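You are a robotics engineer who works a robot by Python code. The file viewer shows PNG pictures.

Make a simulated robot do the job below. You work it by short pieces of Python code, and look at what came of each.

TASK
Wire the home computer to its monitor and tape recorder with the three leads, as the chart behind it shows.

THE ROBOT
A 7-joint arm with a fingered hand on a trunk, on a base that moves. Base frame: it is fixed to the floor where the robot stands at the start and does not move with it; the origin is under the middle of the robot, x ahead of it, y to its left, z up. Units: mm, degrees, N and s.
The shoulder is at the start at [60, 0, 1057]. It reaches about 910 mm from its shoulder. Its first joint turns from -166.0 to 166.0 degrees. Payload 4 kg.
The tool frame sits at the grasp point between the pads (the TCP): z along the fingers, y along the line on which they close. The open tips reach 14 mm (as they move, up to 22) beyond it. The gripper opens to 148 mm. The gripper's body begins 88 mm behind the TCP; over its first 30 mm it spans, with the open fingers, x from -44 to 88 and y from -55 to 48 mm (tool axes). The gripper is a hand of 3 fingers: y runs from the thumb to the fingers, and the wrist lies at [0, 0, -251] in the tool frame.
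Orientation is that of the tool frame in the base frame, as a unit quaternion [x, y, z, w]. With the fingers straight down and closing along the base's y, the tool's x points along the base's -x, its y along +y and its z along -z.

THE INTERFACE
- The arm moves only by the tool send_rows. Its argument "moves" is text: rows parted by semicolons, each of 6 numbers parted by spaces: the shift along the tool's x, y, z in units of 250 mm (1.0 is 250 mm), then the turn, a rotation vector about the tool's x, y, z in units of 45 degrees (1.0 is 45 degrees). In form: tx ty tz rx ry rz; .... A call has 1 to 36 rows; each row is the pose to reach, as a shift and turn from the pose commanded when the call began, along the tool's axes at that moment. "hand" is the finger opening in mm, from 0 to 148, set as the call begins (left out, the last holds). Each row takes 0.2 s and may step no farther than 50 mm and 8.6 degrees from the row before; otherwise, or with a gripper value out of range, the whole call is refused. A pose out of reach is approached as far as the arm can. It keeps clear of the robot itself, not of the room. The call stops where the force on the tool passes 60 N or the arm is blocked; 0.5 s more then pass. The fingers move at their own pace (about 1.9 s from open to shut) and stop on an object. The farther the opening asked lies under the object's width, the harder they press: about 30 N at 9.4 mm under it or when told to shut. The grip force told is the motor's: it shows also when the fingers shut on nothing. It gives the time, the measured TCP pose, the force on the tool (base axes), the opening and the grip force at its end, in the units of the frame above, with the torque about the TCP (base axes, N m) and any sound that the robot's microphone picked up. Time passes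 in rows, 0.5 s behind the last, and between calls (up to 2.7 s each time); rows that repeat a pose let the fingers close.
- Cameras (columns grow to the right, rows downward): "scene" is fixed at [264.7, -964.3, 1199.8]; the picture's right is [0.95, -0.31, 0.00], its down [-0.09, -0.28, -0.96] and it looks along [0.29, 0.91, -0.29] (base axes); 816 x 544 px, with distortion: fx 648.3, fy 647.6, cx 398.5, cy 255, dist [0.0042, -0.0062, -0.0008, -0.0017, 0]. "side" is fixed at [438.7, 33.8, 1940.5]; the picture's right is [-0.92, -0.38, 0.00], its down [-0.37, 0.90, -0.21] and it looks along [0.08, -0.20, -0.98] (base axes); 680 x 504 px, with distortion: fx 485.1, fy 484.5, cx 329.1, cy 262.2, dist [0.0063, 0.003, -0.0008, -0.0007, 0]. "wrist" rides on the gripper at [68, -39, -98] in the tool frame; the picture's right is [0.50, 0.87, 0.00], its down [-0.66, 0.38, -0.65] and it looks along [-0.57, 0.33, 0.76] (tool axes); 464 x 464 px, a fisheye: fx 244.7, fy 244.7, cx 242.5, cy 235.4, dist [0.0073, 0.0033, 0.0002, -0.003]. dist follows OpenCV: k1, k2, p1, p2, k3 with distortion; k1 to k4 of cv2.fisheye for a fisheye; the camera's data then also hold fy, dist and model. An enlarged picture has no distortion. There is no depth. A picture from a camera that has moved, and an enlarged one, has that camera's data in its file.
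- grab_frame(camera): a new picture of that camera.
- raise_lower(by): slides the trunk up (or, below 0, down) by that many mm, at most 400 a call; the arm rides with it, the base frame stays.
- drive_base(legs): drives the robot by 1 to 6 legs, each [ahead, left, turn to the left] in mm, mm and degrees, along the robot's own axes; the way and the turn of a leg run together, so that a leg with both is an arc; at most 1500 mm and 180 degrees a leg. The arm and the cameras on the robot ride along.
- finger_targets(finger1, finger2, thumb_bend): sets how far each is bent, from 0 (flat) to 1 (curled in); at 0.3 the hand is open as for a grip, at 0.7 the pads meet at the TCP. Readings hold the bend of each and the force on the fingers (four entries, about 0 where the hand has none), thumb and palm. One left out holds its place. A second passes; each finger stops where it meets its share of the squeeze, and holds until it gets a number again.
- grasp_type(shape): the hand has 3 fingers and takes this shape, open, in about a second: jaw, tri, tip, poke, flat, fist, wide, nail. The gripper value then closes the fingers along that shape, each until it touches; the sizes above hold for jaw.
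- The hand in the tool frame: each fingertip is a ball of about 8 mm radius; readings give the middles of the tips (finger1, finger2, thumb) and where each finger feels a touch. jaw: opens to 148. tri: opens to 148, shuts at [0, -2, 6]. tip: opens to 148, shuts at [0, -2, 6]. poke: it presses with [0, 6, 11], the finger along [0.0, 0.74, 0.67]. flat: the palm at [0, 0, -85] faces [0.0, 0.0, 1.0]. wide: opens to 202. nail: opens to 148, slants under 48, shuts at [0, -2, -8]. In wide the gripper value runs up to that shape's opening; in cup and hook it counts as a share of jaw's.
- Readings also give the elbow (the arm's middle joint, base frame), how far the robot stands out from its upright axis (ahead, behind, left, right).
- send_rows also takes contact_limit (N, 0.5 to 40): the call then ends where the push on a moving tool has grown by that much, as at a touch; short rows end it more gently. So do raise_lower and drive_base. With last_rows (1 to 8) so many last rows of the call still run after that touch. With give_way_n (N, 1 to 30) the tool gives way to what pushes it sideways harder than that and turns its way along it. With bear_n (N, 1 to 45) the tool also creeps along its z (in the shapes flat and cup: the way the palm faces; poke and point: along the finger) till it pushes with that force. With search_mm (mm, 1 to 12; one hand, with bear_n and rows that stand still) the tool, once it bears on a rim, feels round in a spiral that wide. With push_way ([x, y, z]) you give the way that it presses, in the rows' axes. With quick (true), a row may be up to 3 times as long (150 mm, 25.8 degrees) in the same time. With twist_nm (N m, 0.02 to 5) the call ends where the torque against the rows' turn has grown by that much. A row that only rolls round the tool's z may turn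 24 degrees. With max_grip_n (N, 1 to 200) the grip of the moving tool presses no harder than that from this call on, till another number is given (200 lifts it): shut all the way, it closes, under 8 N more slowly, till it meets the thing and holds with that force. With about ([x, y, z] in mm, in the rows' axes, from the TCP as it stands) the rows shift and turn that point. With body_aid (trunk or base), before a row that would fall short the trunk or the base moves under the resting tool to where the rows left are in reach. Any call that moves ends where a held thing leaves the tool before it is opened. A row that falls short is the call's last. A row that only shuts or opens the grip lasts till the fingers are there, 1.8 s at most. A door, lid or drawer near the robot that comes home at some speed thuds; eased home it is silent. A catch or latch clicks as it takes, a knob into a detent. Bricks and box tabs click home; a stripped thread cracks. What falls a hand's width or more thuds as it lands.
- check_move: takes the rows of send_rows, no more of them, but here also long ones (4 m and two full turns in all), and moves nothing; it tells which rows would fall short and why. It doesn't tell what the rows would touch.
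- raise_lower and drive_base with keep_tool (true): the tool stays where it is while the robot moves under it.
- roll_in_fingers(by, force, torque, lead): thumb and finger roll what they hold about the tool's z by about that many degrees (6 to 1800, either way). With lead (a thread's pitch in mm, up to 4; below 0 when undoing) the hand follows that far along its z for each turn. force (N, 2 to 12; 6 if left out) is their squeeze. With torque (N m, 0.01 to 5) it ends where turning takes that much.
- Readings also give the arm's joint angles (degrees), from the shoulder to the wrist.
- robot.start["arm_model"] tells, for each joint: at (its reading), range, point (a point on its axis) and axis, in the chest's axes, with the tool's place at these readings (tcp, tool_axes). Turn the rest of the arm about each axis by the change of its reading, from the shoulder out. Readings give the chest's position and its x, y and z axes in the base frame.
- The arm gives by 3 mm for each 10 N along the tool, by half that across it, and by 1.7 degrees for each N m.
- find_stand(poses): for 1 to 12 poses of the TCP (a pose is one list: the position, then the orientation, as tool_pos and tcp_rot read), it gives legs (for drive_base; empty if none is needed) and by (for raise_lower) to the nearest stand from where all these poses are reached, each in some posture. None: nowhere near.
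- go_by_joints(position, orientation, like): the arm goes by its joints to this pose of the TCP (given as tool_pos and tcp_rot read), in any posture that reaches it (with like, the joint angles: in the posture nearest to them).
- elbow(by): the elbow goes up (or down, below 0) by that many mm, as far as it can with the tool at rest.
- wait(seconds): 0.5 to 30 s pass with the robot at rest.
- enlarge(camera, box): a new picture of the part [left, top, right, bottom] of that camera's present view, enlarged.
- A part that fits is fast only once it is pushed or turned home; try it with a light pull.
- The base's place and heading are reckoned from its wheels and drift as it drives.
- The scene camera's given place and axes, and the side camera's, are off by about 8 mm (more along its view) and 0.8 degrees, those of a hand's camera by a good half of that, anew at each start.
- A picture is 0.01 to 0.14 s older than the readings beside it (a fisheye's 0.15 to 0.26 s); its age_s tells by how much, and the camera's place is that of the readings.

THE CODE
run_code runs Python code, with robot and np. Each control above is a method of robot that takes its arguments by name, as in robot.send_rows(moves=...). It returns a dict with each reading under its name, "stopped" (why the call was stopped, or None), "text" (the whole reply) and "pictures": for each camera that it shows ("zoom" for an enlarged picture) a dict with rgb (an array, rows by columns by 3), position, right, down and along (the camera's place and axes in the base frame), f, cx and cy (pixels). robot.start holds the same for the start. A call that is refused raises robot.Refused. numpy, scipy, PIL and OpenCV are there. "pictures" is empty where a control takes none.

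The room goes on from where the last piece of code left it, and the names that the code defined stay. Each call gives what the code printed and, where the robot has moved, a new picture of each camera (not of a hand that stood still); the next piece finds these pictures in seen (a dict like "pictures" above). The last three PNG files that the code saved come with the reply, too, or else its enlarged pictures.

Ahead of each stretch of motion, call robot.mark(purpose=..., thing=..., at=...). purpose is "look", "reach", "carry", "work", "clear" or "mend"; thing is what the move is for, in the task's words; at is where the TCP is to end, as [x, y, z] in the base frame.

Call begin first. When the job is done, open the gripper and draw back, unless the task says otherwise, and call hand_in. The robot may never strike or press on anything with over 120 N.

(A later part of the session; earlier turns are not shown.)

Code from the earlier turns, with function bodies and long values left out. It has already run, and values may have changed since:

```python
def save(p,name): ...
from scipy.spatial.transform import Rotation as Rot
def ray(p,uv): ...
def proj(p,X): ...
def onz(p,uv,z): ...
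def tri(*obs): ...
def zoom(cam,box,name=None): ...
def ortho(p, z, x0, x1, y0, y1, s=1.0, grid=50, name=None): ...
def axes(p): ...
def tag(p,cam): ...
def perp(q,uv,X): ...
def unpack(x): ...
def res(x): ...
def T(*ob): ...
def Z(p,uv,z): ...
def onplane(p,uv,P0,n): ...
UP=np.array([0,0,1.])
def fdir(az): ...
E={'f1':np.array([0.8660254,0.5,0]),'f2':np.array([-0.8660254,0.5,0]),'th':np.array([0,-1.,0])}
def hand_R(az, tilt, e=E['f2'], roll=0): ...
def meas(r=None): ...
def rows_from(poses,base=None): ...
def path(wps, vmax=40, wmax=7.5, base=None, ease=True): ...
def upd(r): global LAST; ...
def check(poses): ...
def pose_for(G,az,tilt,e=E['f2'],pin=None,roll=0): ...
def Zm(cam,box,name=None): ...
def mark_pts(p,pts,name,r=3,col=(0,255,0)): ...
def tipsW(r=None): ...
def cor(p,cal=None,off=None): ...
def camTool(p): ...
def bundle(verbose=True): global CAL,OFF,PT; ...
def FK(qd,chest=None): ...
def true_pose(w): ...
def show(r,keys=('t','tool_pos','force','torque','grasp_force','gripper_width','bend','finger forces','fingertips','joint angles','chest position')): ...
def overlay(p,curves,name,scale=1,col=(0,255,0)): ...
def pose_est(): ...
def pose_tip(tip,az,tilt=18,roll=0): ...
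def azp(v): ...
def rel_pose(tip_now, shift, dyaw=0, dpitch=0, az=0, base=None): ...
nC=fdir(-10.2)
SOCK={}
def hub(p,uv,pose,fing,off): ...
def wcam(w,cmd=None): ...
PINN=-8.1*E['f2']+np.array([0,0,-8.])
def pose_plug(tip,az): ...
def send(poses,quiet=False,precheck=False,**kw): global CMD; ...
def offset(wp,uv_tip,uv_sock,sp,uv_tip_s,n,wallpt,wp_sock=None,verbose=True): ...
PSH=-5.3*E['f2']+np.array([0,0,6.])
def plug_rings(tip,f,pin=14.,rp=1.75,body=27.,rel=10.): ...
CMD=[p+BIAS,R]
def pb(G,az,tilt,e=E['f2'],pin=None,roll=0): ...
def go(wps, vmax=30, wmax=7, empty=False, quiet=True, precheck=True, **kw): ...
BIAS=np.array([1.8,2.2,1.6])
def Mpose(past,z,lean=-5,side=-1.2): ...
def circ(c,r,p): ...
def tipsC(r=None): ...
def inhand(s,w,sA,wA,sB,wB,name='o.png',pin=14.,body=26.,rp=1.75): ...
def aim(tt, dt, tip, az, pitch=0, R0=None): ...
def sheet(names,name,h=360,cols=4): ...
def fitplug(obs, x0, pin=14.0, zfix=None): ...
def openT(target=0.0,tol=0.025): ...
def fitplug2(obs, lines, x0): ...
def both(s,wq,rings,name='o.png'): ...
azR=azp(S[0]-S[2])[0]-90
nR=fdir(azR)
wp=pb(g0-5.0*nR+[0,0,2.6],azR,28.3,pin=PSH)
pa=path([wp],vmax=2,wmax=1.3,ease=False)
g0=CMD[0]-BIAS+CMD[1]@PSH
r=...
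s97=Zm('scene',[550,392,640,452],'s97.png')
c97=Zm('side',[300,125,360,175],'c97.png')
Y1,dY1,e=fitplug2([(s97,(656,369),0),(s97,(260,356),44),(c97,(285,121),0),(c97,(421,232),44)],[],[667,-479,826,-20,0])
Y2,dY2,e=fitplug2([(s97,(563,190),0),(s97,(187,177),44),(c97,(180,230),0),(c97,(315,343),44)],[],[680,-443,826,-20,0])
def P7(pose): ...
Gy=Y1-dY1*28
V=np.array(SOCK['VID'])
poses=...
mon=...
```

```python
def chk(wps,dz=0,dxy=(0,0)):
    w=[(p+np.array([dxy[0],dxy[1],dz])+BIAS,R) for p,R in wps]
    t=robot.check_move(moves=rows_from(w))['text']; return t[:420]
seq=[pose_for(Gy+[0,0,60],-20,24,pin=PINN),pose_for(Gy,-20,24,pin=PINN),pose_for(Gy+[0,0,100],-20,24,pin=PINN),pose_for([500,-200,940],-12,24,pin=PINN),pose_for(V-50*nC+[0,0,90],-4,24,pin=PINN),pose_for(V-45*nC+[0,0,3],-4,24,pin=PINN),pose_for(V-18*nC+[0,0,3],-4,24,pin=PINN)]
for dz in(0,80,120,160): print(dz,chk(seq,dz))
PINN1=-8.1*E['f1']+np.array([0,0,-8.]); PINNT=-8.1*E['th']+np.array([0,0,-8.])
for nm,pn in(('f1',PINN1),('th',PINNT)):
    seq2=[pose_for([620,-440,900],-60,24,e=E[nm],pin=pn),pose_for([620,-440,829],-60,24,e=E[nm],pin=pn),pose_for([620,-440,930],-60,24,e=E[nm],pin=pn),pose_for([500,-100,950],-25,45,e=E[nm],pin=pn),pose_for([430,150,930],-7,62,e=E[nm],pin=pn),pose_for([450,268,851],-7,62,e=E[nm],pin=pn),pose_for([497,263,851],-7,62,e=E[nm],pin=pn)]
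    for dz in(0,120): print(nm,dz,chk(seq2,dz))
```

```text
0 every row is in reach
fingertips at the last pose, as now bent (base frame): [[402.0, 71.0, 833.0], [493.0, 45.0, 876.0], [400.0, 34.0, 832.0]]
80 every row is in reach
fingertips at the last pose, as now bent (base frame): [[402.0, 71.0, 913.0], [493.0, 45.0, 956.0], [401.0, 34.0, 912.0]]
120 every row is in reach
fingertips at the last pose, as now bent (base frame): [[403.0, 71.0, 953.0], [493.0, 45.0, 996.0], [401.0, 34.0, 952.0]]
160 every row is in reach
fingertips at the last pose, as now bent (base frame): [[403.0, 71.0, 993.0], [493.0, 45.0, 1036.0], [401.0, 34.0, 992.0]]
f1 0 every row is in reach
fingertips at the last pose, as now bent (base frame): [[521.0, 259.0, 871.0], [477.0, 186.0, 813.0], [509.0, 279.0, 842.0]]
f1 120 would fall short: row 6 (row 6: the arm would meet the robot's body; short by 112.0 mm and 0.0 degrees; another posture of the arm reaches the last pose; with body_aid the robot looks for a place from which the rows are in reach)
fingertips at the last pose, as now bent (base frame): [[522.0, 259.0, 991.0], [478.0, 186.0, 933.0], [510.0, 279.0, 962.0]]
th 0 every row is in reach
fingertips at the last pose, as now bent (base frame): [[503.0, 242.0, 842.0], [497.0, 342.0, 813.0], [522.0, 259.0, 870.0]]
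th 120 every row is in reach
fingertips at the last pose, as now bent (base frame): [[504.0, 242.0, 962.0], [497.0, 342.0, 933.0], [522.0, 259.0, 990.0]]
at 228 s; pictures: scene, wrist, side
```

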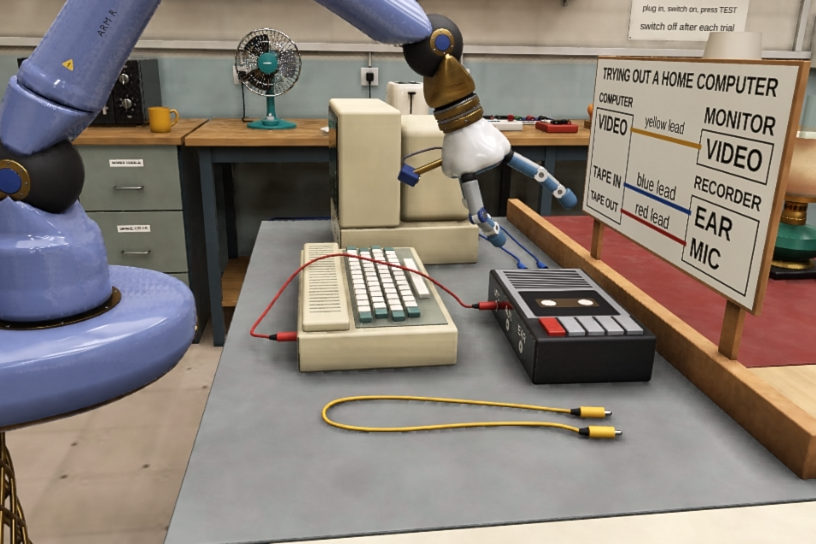

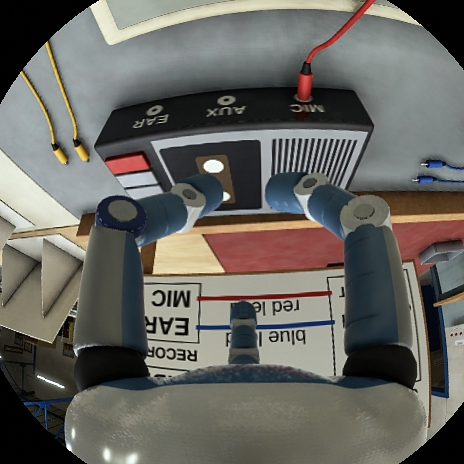

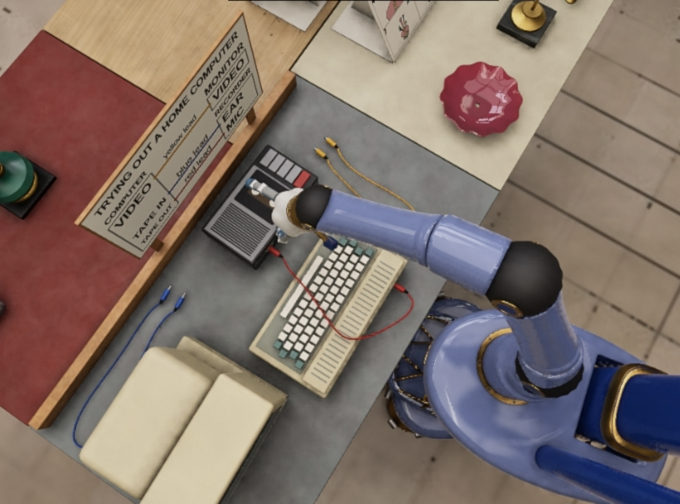

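```python
print('cmd-meas',CMD[0]-meas()[0])
azY=-19.8; fY=fdir(azY); lY=np.cross(UP,fY)
Gy=Y1-fY*(8+19.5); Gy[2]=829.0
robot.mark(purpose='reach',thing='yellow lead plug',at=list(np.round(pose_for(Gy,azY,24,pin=PINN)[0],1)))
r=upd(robot.grasp_type(shape='nail'))
pa=path([pb([635,-350,965],-19,24,pin=PINN),pb(Gy-22*fY+[0,12,85],azY,24,pin=PINN),pb(Gy-22*fY+[0,0,52],azY,24,pin=PINN)],vmax=27,wmax=4); print(len(pa))
r=send(pa,hand=24,precheck=True,max_grip_n=8)
r=upd(robot.finger_targets(finger2=0.0)); show(r)
r=send(path([pb(Gy-22*fY+[0,0,20],azY,24,pin=PINN)],vmax=7))
print(tipsW())
w98=Zm('wrist',[160,130,350,320],'w98.png')
s98=Zm('scene',[535,380,640,450],'s98.png')
```

```text
cmd-meas [1.14 2.77 4.01]
13
t 232.4 | tool_pos [629.4, -464.2, 876.3] | force [0.7, -0.7, -0.1] | torque [-0.02, 0.02, 0.01] | grasp_force 0.1 | gripper_width 23.6 | bend [0.69, 0.69, 0.57] | finger forces [0.0, 0.1, 0.0, 0.0, 0.0, 0.0] | fingertips [[17.1, 10.0, -8.3], [-17.3, 10.5, -8.2], [0.0, -20.5, -7.4]] | joint angles [43.2, 47.6, 12.9, 78.0, -5.4, 32.4, -72.4] | chest position [19.4, -110.3, 1058.3]
   meas-cmd [-2.64 -0.4  -2.29] [0.25 0.41 0.04]
t 233.7 | tool_pos [629.5, -464.0, 876.4] | force [0.7, 0.5, -0.4] | torque [0.01, 0.02, 0.02] | grasp_force 0.0 | gripper_width 19.5 | bend [0.69, 0.56, 0.57] | finger forces [0.0, 0.1, 0.1, 0.0, 0.0, 0.0] | fingertips [[17.1, 10.0, -8.3], [-31.2, 18.6, -2.1], [0.0, -20.5, -7.4]] | joint angles [43.2, 47.5, 12.9, 78.0, -5.4, 32.5, -72.4] | chest position [19.5, -110.3, 1058.2]
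    mean force: [0.1, -0.16, 0.18]
t 235.6 | tool_pos [631.6, -466.2, 843.0] | force [0.3, -0.9, 0.4] | torque [0.02, -0.03, 0.02] | grasp_force 0.1 | gripper_width 19.5 | bend [0.69, 0.35, 0.56] | finger forces [0.0, 0.0, 0.0, 0.1, 0.0, 0.0] | fingertips [[17.1, 10.0, -8.3], [-63.6, 37.7, -1.9], [0.0, -20.5, -7.4]] | joint angles [43.0, 51.0, 12.5, 77.9, -5.8, 29.1, -72.5] | chest position [19.5, -110.3, 1058.2]
   meas-cmd [-0.44 -2.4  -3.59] [0.25 0.41 0.04]
[[ 625.83 -445.85  846.72]
 [ 694.95 -488.11  874.26]
 [ 613.97 -478.74  845.66]]
at 236 s; pictures: scene, wrist, side, w98.png, s98.png
```

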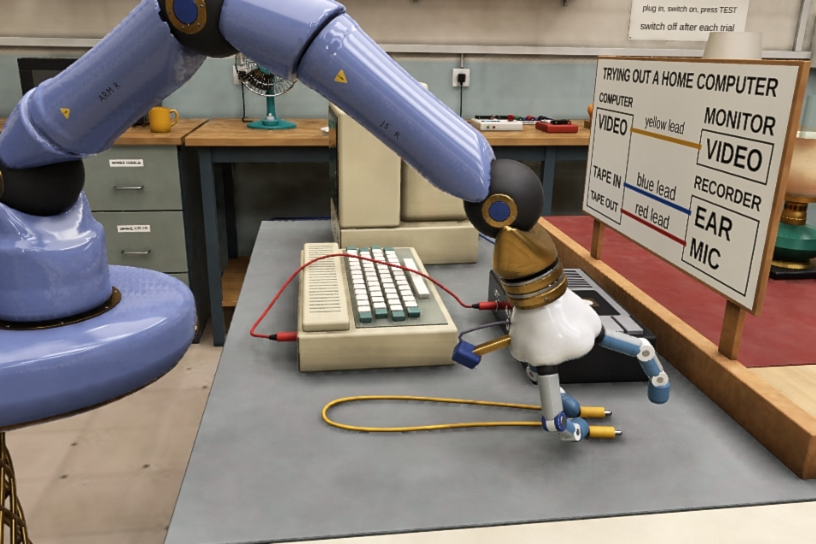

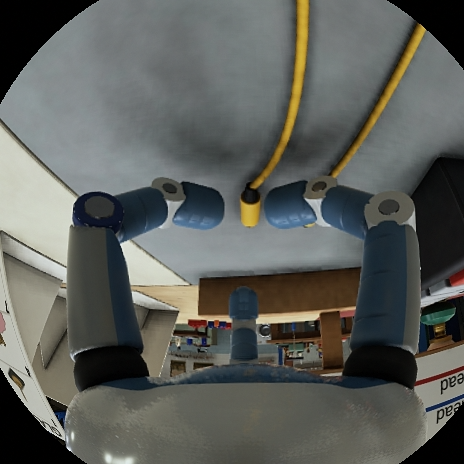

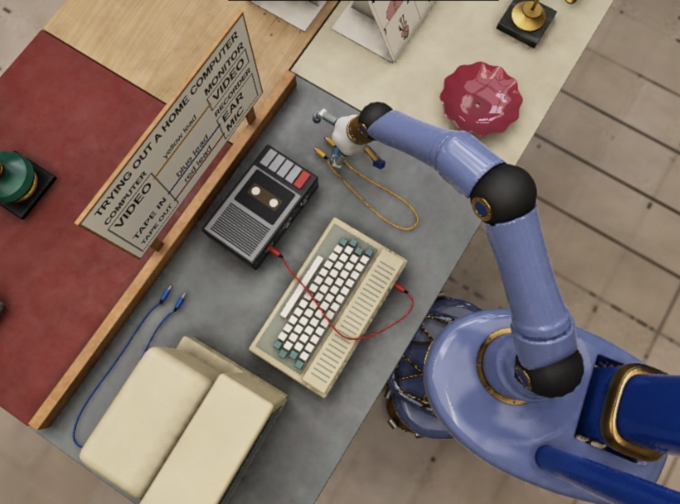

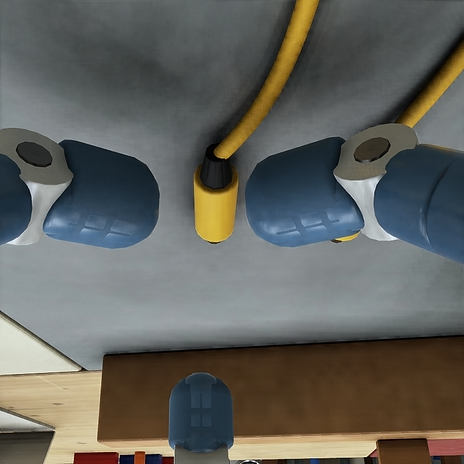

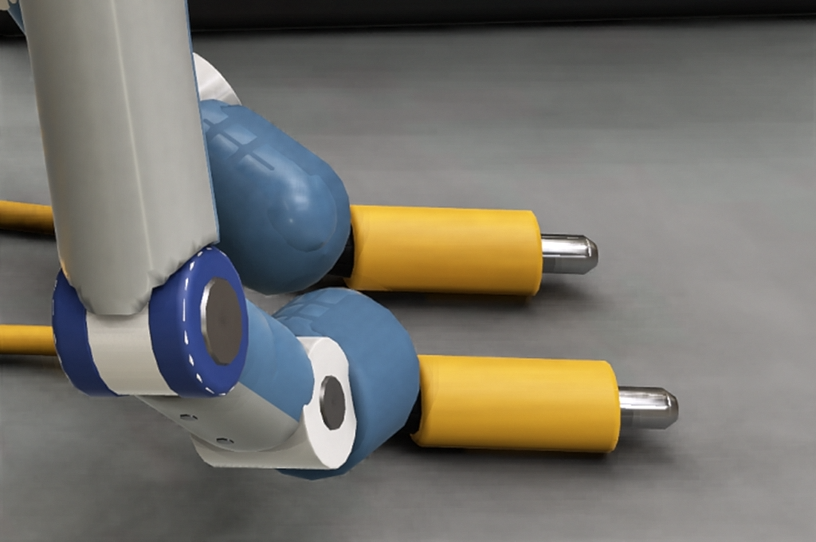

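```python
BIAS=np.array([1.4,1.9,3.0])
wq=wcam(w98)
B,d,e=fitplug2([(s98,(680,409),0),(s98,(612,406),8),(s98,(424,401),34),(wq,(214,224),8),(wq,(216,177),34),(wq,(216,152),44)],[],[667,-479,826,-20,0]); print(B,azp(d),e)
both(s98,wq,plug_rings(B,d,pin=8,rp=2.7,body=26))
print(B-Y1)
```

```text
[ 669.58 -475.89  823.73] (np.float64(-19.4), np.float64(-0.71)) [-0.3  0.3  0.1  0.7 -0.3  0.3  0.3  0.2  0.6 -0.2 -0.1 -0.4 -0.4 -0.1 -0.5 -0.  -0.  -0. ]
[ 2.79  3.27 -2.56]
at 236 s; pictures: o.png
```

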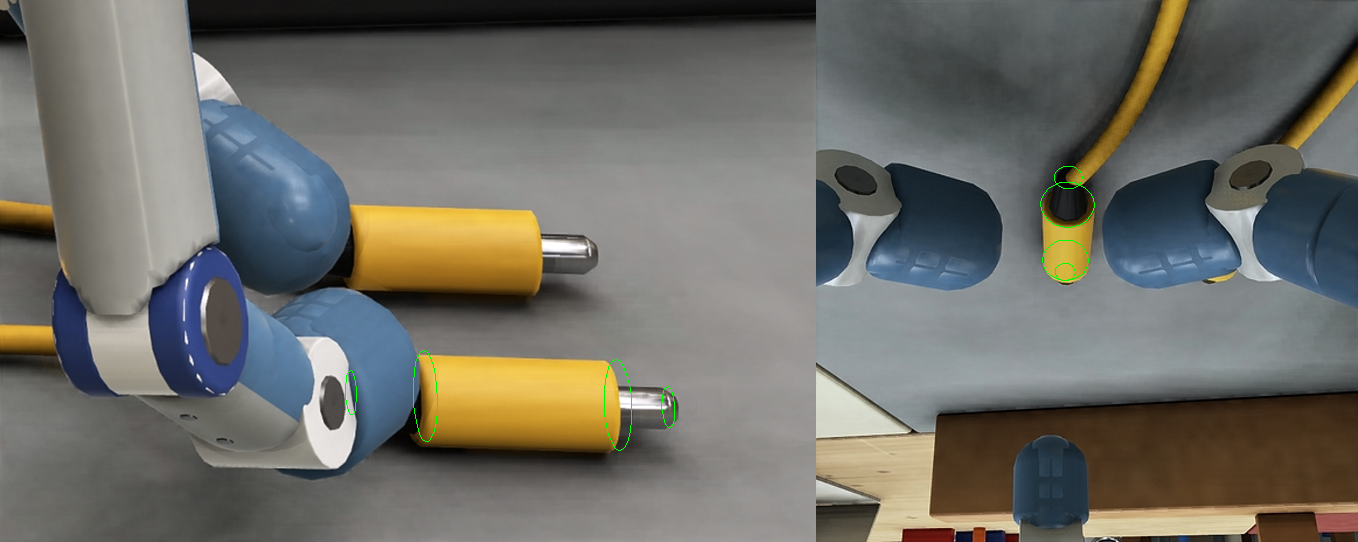

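```python
Gy=Gy+4.0*lY+0.5*fY
wps=[pb(Gy-24*fY+[0,0,11],azY,24,pin=PINN),pb(Gy-22*fY+[0,0,3.5],azY,24,pin=PINN),pb(Gy-10*fY+[0,0,2.5],azY,24,pin=PINN),pb(Gy+[0,0,2.5],azY,24,pin=PINN)]
r=send(path(wps,vmax=4.5,wmax=2),contact_limit=3)
print(tipsW())
w99=Zm('wrist',[160,130,350,320],'w99.png')
s99=Zm('scene',[545,380,650,450],'s99.png')
```

```text
t 238.2 | tool_pos [651.8, -470.8, 826.7] | force [-0.3, -0.1, -0.8] | torque [0.01, 0.0, -0.01] | grasp_force 0.0 | gripper_width 19.5 | bend [0.69, 0.24, 0.54] | finger forces [0.0, 0.0, 0.0, 0.1, 0.0, 0.0] | fingertips [[18.7, 9.4, -7.7], [-77.9, 45.0, -3.6], [0.0, -20.5, -7.4]] | joint angles [41.3, 55.8, 11.9, 71.3, -6.2, 30.9, -71.8] | chest position [19.5, -110.3, 1058.2]
   meas-cmd [-2.36 -2.84 -3.79] [0.3  0.51 0.04]
[[ 644.9  -449.74  829.23]
 [ 728.13 -498.27  865.76]
 [ 634.18 -483.34  829.38]]
at 238 s; pictures: scene, wrist, side, w99.png, s99.png
```

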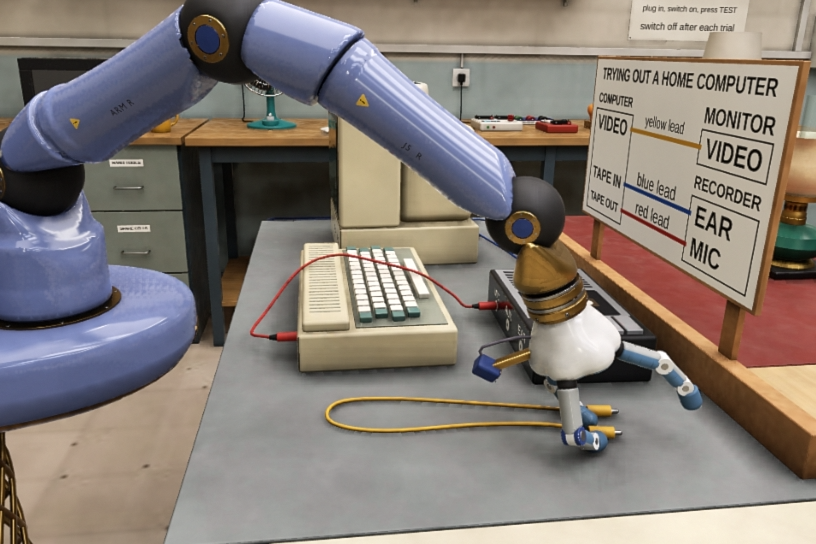

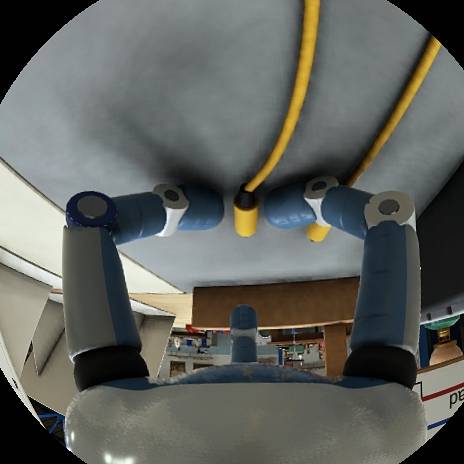

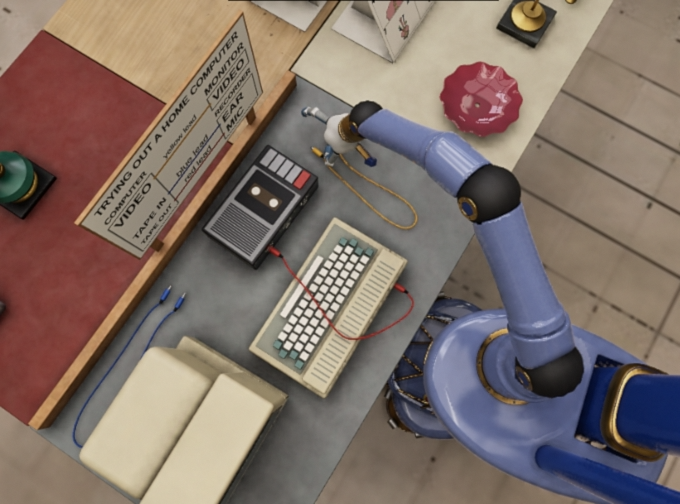

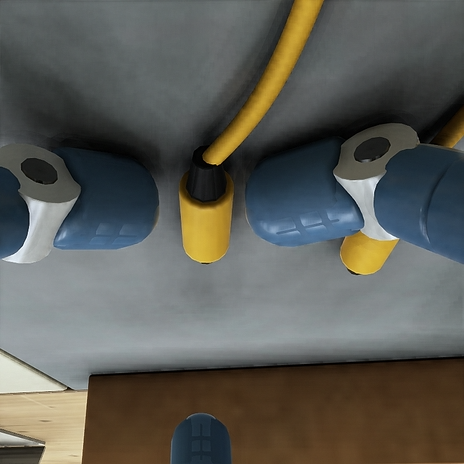

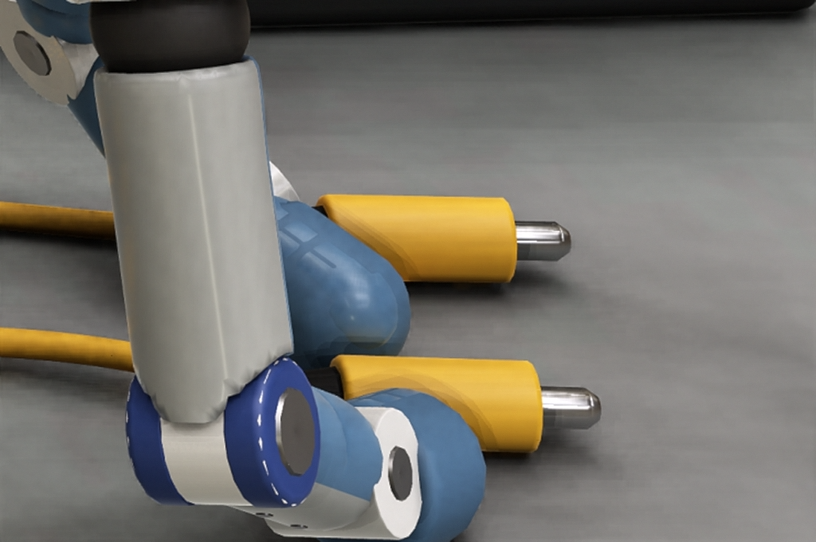

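```python
r=send(path([pb(Gy+[0,0,-2.5],azY,24,pin=PINN)],vmax=1.6,wmax=2,ease=False),contact_limit=2.5)
p,R=CMD
rows=[(p+0.3*fY+np.array([0,0,-0.3]),R),(p+0.6*fY+np.array([0,0,-0.5]),R)]
r=send(rows,hand=0,max_grip_n=9)
r=upd(robot.finger_targets(finger2=0.0)); show(r)
print(tipsW())
w100=Zm('wrist',[160,130,350,320],'w100.png')
s100=Zm('scene',[545,380,665,460],'s100.png')
```

```text
t 239.7 | tool_pos [653.4, -470.8, 824.9] | force [-0.3, 0.1, 1.2] | torque [-0.01, 0.02, -0.01] | grasp_force 0.6 | gripper_width 18.9 | bend [0.69, 0.21, 0.54] | finger forces [0.5, 0.0, 0.0, 0.1, 0.9, 0.1] | fingertips [[16.6, 9.6, -8.3], [-80.4, 46.3, -4.1], [-0.7, -19.2, -8.7]] | joint angles [41.2, 56.0, 11.9, 71.3, -6.3, 30.7, -71.7] | chest position [19.4, -110.3, 1058.2]
    touch: [[23.3, 6.5, -1.0], -, [5.8, -15.2, -0.1]]
    stopped in row 4: the force on the tool changed by as much as was asked; the commanded pose now lies on the row's line, as far along as the tool got
   meas-cmd [-0.76 -2.84 -3.  ] [0.25 0.41 0.04]
t 240.6 | tool_pos [651.3, -469.9, 827.9] | force [-0.4, 2.5, 7.7] | torque [-0.08, 0.12, -0.05] | grasp_force 0.0 | gripper_width 56.7 | bend [0.73, 0.4, 0.47] | finger forces [0.1, 0.1, 0.0, 0.0, 7.3, 0.0] | fingertips [[9.4, 5.0, -8.5], [-55.0, 32.1, 5.9], [-0.4, -29.2, -8.4]] | joint angles [41.0, 55.8, 11.7, 71.3, -6.3, 30.8, -71.6] | chest position [19.0, -109.9, 1058.3]
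    touch: [-, -, [4.8, -26.1, -0.2]]
   meas-cmd [-3.43 -1.74  0.5 ] [0.1  0.36 0.02]
t 242.2 | tool_pos [652.4, -470.0, 828.9] | force [-1.2, 2.6, 10.7] | torque [-0.12, 0.23, -0.05] | grasp_force 5.2 | gripper_width 16.7 | bend [0.76, 0.29, 0.49] | finger forces [0.0, 0.1, 0.0, 0.0, 9.8, 0.1] | fingertips [[3.0, 1.4, -8.7], [-72.7, 41.9, 0.1], [-0.3, -27.9, -5.5]] | joint angles [40.7, 55.6, 11.5, 71.2, -6.4, 31.1, -71.3] | chest position [19.6, -110.6, 1057.8]
    mean force: [-1.74, 2.72, 9.57]
    touch: [-, -, [5.3, -27.5, 2.3]]
[[ 648.43 -465.65  836.11]
 [ 724.85 -496.04  862.27]
 [ 630.28 -487.87  828.59]]
at 242 s; pictures: scene, wrist, side, w100.png, s100.png
```

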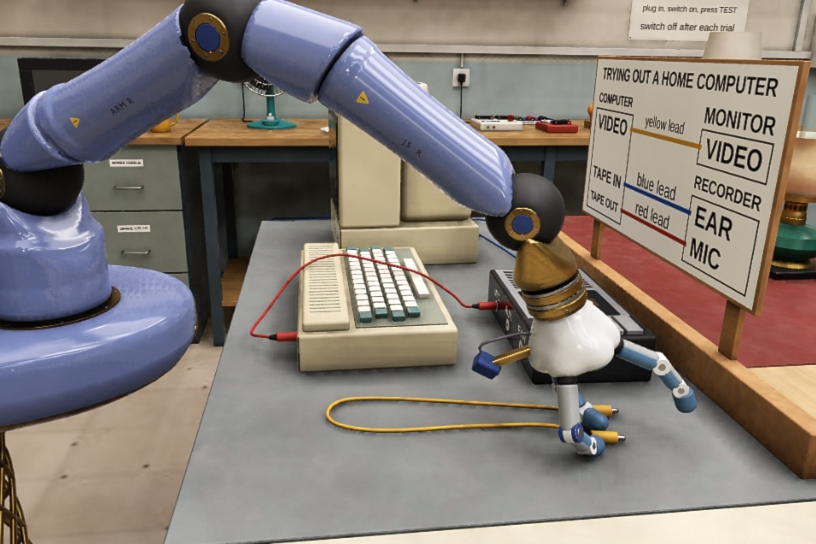

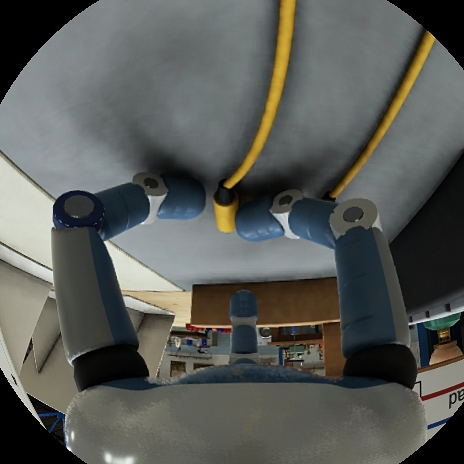

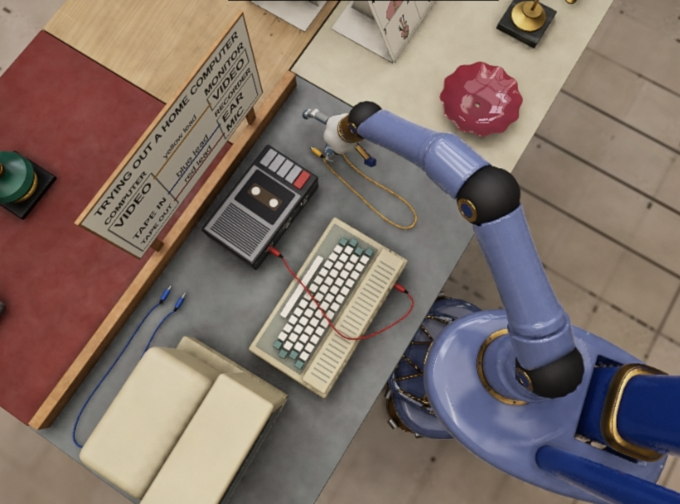

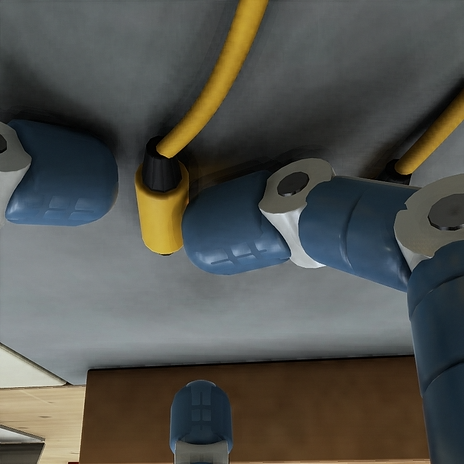

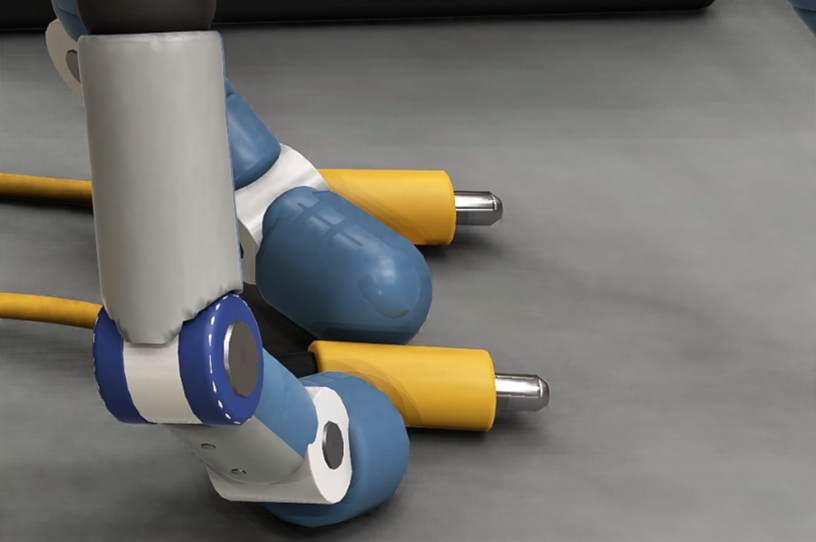

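```python
Gy=Gy-6.5*lY+3*fY
robot.mark(purpose='mend',thing='yellow lead plug',at=list(np.round(pose_for(Gy,azY,24,pin=PINN)[0],1)))
wps=[pb(Gy+5*lY-2*fY+[0,0,8],azY,24,pin=PINN),pb(Gy+[0,0,17],azY,24,pin=PINN)]
r=send(path(wps,vmax=6,wmax=2,ease=False))
r=send([pb(Gy+[0,0,17],azY,24,pin=PINN)]*2,hand=24,max_grip_n=8)
print(tipsW())
w101=Zm('wrist',[160,130,350,320],'w101.png')
s101=Zm('scene',[545,380,665,460],'s101.png')
```

```text
t 243.5 | tool_pos [654.2, -477.1, 841.7] | force [-0.4, -0.4, -0.4] | torque [0.0, 0.02, 0.04] | grasp_force 0.0 | gripper_width 24.1 | bend [0.76, 0.14, 0.44] | finger forces [0.1, 0.0, 0.0, 0.1, 0.1, 0.0] | fingertips [[3.0, 1.4, -8.7], [-86.7, 50.0, -5.1], [-0.5, -35.6, -1.8]] | joint angles [41.8, 55.3, 12.3, 69.5, -6.1, 33.3, -72.3] | chest position [20.5, -110.9, 1058.2]
   meas-cmd [-0.58 -2.01 -3.29] [0.15 0.46 0.02]
t 246.5 | tool_pos [654.2, -477.1, 841.6] | force [0.5, 0.4, -0.6] | torque [-0.01, 0.02, -0.03] | grasp_force 0.0 | gripper_width 24.5 | bend [0.69, 0.69, 0.57] | finger forces [0.0, 0.0, 0.1, 0.0, 0.1, 0.0] | fingertips [[17.4, 9.3, -8.2], [-16.7, 10.5, -7.6], [0.7, -19.8, -7.4]] | joint angles [41.8, 55.3, 12.3, 69.5, -6.1, 33.2, -72.3] | chest position [20.5, -110.9, 1058.2]
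    mean force: [-0.06, 0.0, -0.01]
   meas-cmd [-0.58 -2.01 -3.39] [0.15 0.46 0.02]
[[ 647.8  -456.99  844.96]
 [ 668.61 -481.49  856.44]
 [ 636.67 -488.65  844.2 ]]
at 247 s; pictures: scene, wrist, side, w101.png, s101.png
```

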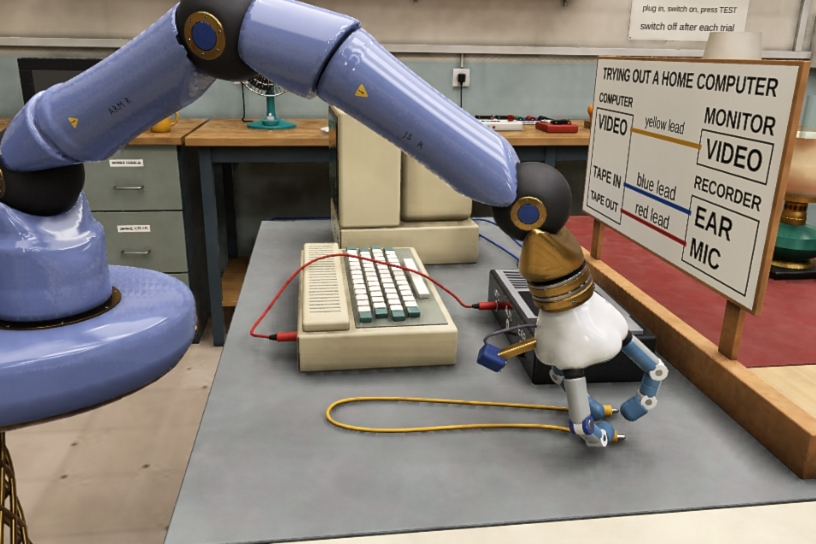

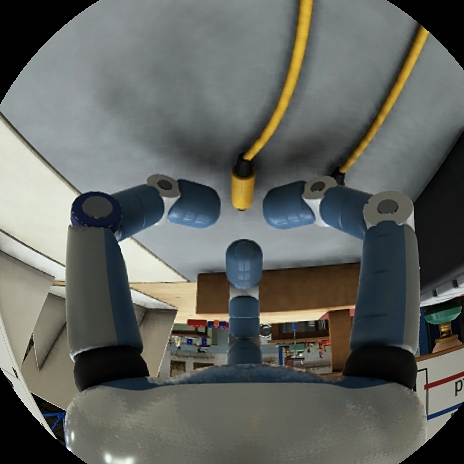

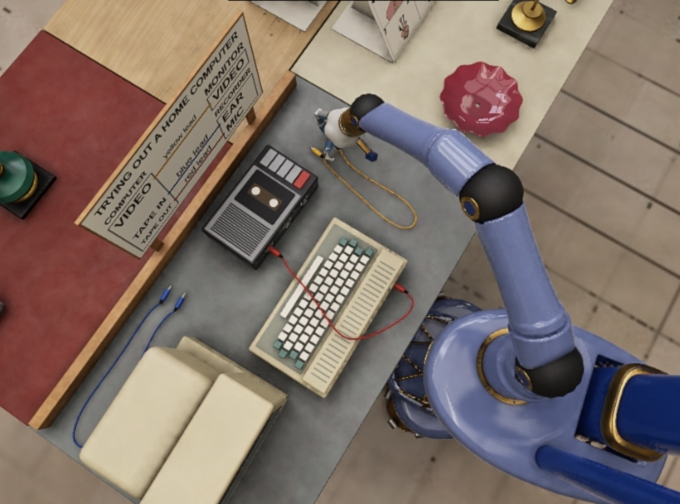

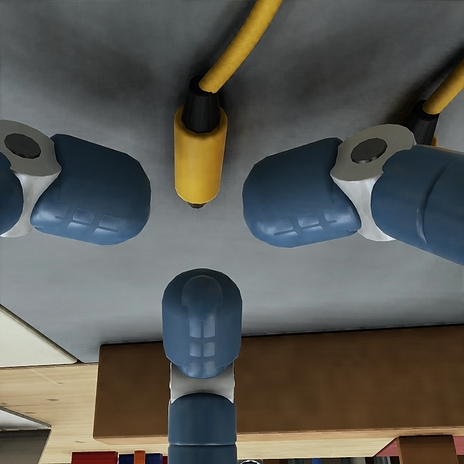

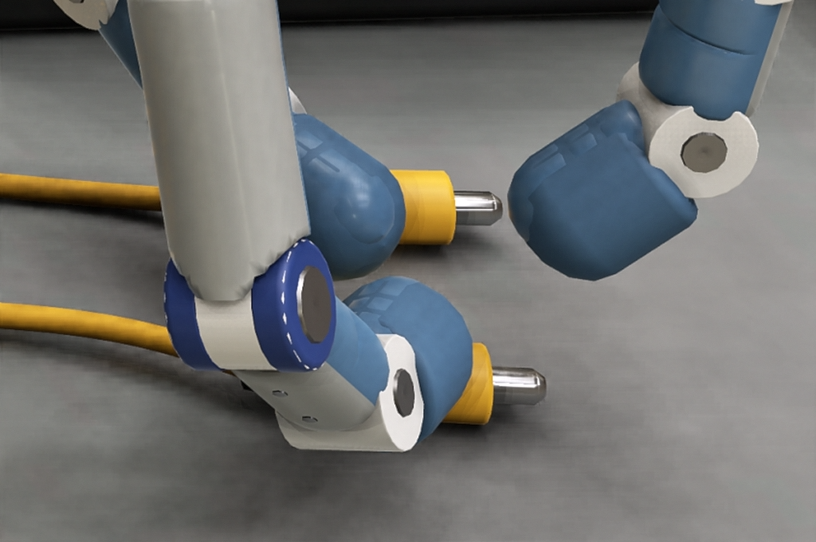

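```python
wq=wcam(w101)
B,d,e=fitplug2([(s101,(546,387),0),(s101,(484,383),8),(wq,(197.5,184),8),(wq,(201,126),34),(wq,(205,90),44)],[],[667,-479,826,-20,0]); print(B,azp(d),e)
both(s101,wq,plug_rings(B,d,pin=8,rp=2.7,body=26))
print(Z(s101,(546,387),825.8), Gy, (B-Gy)@fY-8,(B-d*28-Gy)@lY)
```

```text
[ 666.94 -483.89  823.86] (np.float64(-22.69), np.float64(-3.96)) [-0.4  0.3 -0.1  0.7 -0.2  0.5 -0.2 -0.2 -0.2 -0.3  0.3 -0.5  0.3 -0.2  0.3]
[ 665.4 -486.5  825.8] [ 643.36 -473.38  829.  ] 17.751807730664982 -0.49582363178571376
at 247 s; pictures: o.png
```

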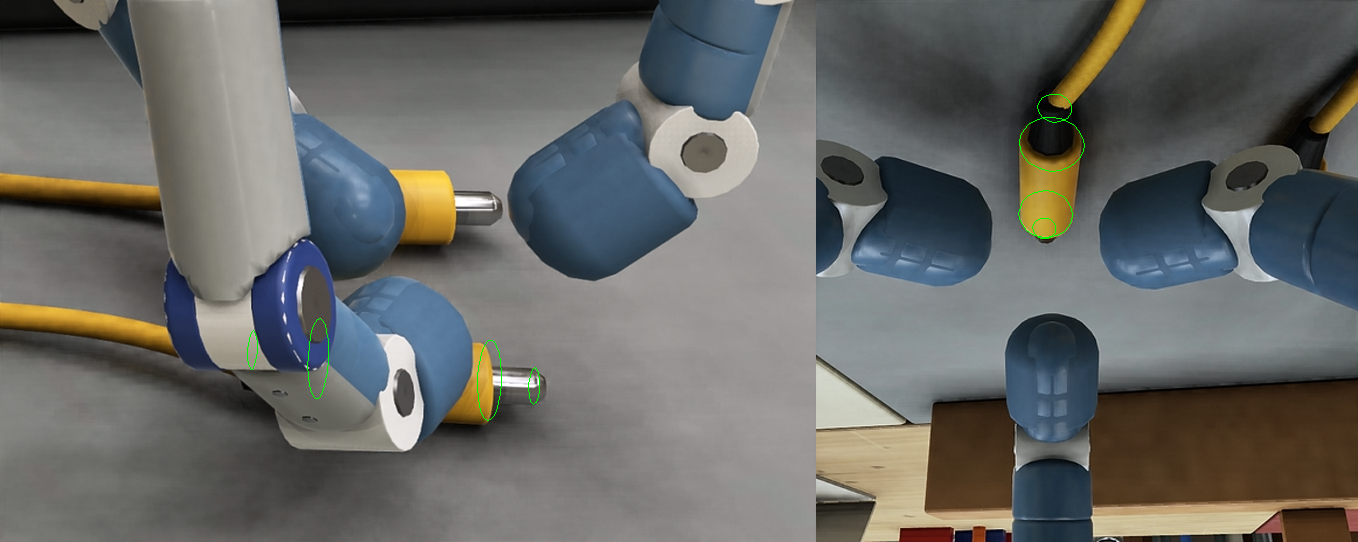

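```python
azY=-22.3; fY=fdir(azY); lY=np.cross(UP,fY)
Gy=B-fY*(8.5+20.3); Gy[2]=829
robot.mark(purpose='reach',thing='yellow lead plug',at=list(np.round(pose_for(Gy,azY,24,pin=PINN)[0],1)))
r=send(path([pb(Gy+[0,0,7],azY,24,pin=PINN),pb(Gy+[0,0,-2],azY,24,pin=PINN)],vmax=3.5,wmax=2),contact_limit=2.5)
print(tipsW())
pose=(CMD[0].copy(),CMD[1].copy())
r=send([pose]*4,hand=0,max_grip_n=8,bear_n=3,push_way=list(np.round(pose[1].T@np.array([0,0,-1.]),3)))
print(tipsW())
w102=Zm('wrist',[190,160,300,270],'w102.png')
s102=Zm('scene',[545,380,665,460],'s102.png')
```

```text
t 248.8 | tool_pos [649.4, -477.0, 825.5] | force [0.0, -0.3, 1.6] | torque [0.0, 0.01, -0.01] | grasp_force 0.1 | gripper_width 24.8 | bend [0.69, 0.69, 0.57] | finger forces [0.9, 0.0, 0.1, 0.0, 0.4, 0.0] | fingertips [[17.4, 9.3, -8.2], [-18.6, 10.5, -8.5], [0.7, -19.8, -7.4]] | joint angles [40.9, 56.1, 10.7, 70.9, -6.2, 30.6, -69.8] | chest position [20.4, -110.9, 1058.2]
    touch: [[22.3, 8.4, -0.8], -, [5.0, -23.3, -1.0]]
    stopped in row 8: the force on the tool changed by as much as was asked; the commanded pose now lies on the row's line, as far along as the tool got
   meas-cmd [-2.15 -1.89 -3.  ] [-0.03  0.34  0.29]
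[[ 643.78 -456.65  828.78]
 [ 664.3  -483.2   841.87]
 [ 631.43 -487.85  828.1 ]]
t 250.7 | tool_pos [649.8, -477.0, 825.0] | force [0.5, -0.4, 2.6] | torque [-0.04, -0.02, 0.0] | grasp_force 7.8 | gripper_width 12.7 | bend [0.72, 0.72, 0.6] | finger forces [5.9, 7.8, 0.1, 0.1, 4.9, 0.0] | fingertips [[11.0, 6.2, -7.8], [-12.0, 7.1, -8.5], [-0.4, -13.7, -9.5]] | joint angles [40.9, 56.2, 10.7, 70.9, -6.2, 30.3, -69.8] | chest position [20.3, -110.8, 1058.2]
    mean force: [0.83, -0.06, 3.18]
    touch: [[9.2, 1.3, -2.3], [-7.9, 4.5, -3.6], [3.9, -8.2, -4.5]]
   meas-cmd [-1.4 -1.9 -3. ] [0. 0. 0.]
[[ 645.48 -463.54  829.53]
 [ 658.51 -480.32  838.41]
 [ 636.22 -484.54  831.08]]
at 251 s; pictures: scene, wrist, side, w102.png, s102.png
```

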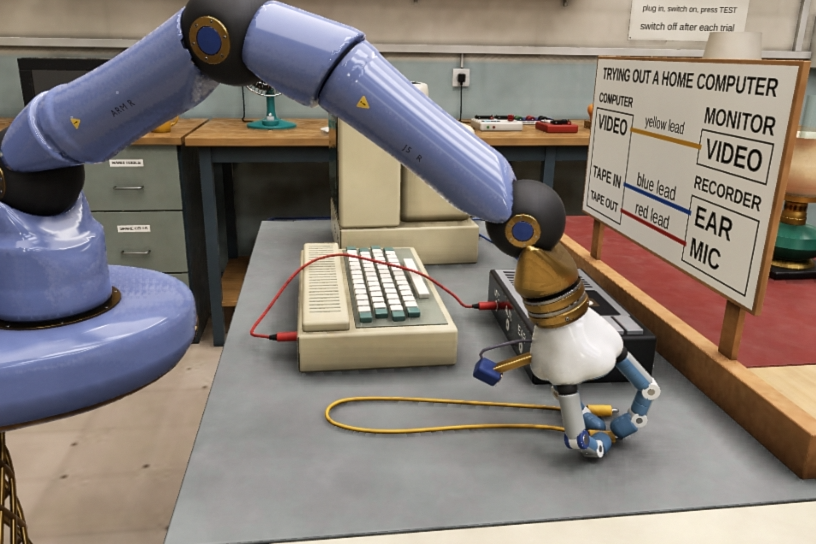

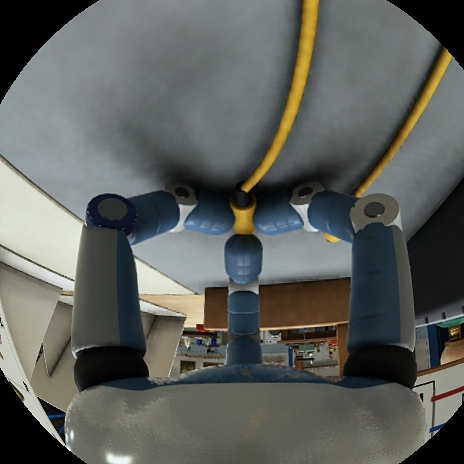

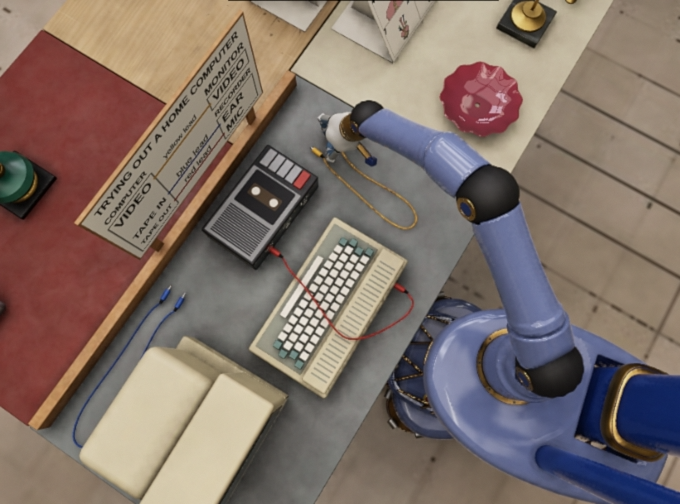

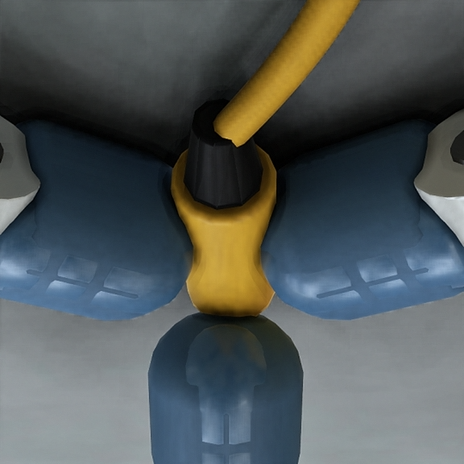

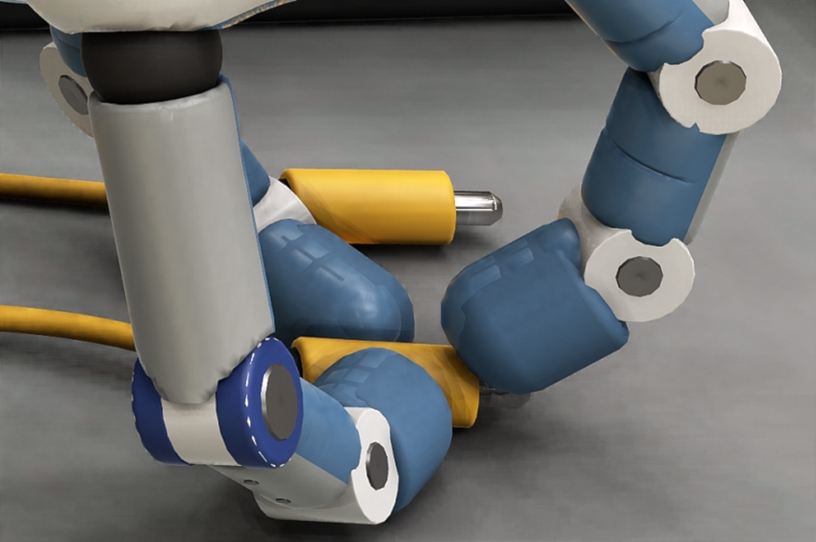

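```python
r=upd(robot.finger_targets(finger2=0.0)); show(r)
p,R=CMD
robot.mark(purpose='carry',thing='yellow lead plug',at=list(np.round(p-BIAS+[0,0,25],1)))
r=send(path([(p+np.array([0,0,8]),R),(p+np.array([-3,2,28]),R)],vmax=7))
print(tipsW())
w103=Zm('wrist',[190,160,300,270],'w103.png')
s103=Zm('scene',[545,365,665,445],'s103.png')
```

```text
t 252.0 | tool_pos [650.3, -478.7, 823.2] | force [0.0, 0.0, 0.4] | torque [0.0, 0.0, 0.01] | grasp_force 5.6 | gripper_width 7.8 | bend [0.73, 0.6, 0.6] | finger forces [5.8, 0.1, 0.0, 0.1, 6.2, 0.0] | fingertips [[8.9, 7.0, -9.3], [-25.8, 14.9, -3.2], [-0.4, -13.7, -9.5]] | joint angles [40.9, 56.3, 10.7, 70.9, -6.2, 30.4, -69.8] | chest position [20.5, -110.9, 1058.2]
    mean force: [0.18, 0.03, 0.68]
    touch: [[7.6, 2.1, -5.0], -, [4.1, -8.6, -5.9]]
t 253.7 | tool_pos [647.4, -477.6, 852.0] | force [0.2, -0.7, -0.9] | torque [0.02, 0.0, -0.03] | grasp_force 5.8 | gripper_width 7.8 | bend [0.73, 0.58, 0.6] | finger forces [5.7, 0.1, 0.0, 0.0, 6.0, 0.0] | fingertips [[8.9, 7.0, -9.3], [-28.7, 17.2, -2.1], [0.3, -14.3, -9.2]] | joint angles [41.1, 52.9, 11.0, 71.9, -6.0, 32.6, -69.6] | chest position [20.4, -110.9, 1058.3]
    touch: [[7.4, 0.2, -5.5], -, [4.6, -7.9, -6.5]]
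   meas-cmd [-0.8 -4.5 -4. ] [-0.1   0.05 -0.02]
[[ 644.28 -464.99  858.77]
 [ 675.23 -488.15  867.43]
 [ 633.1  -485.02  857.46]]
at 254 s; pictures: scene, wrist, side, w103.png, s103.png
```

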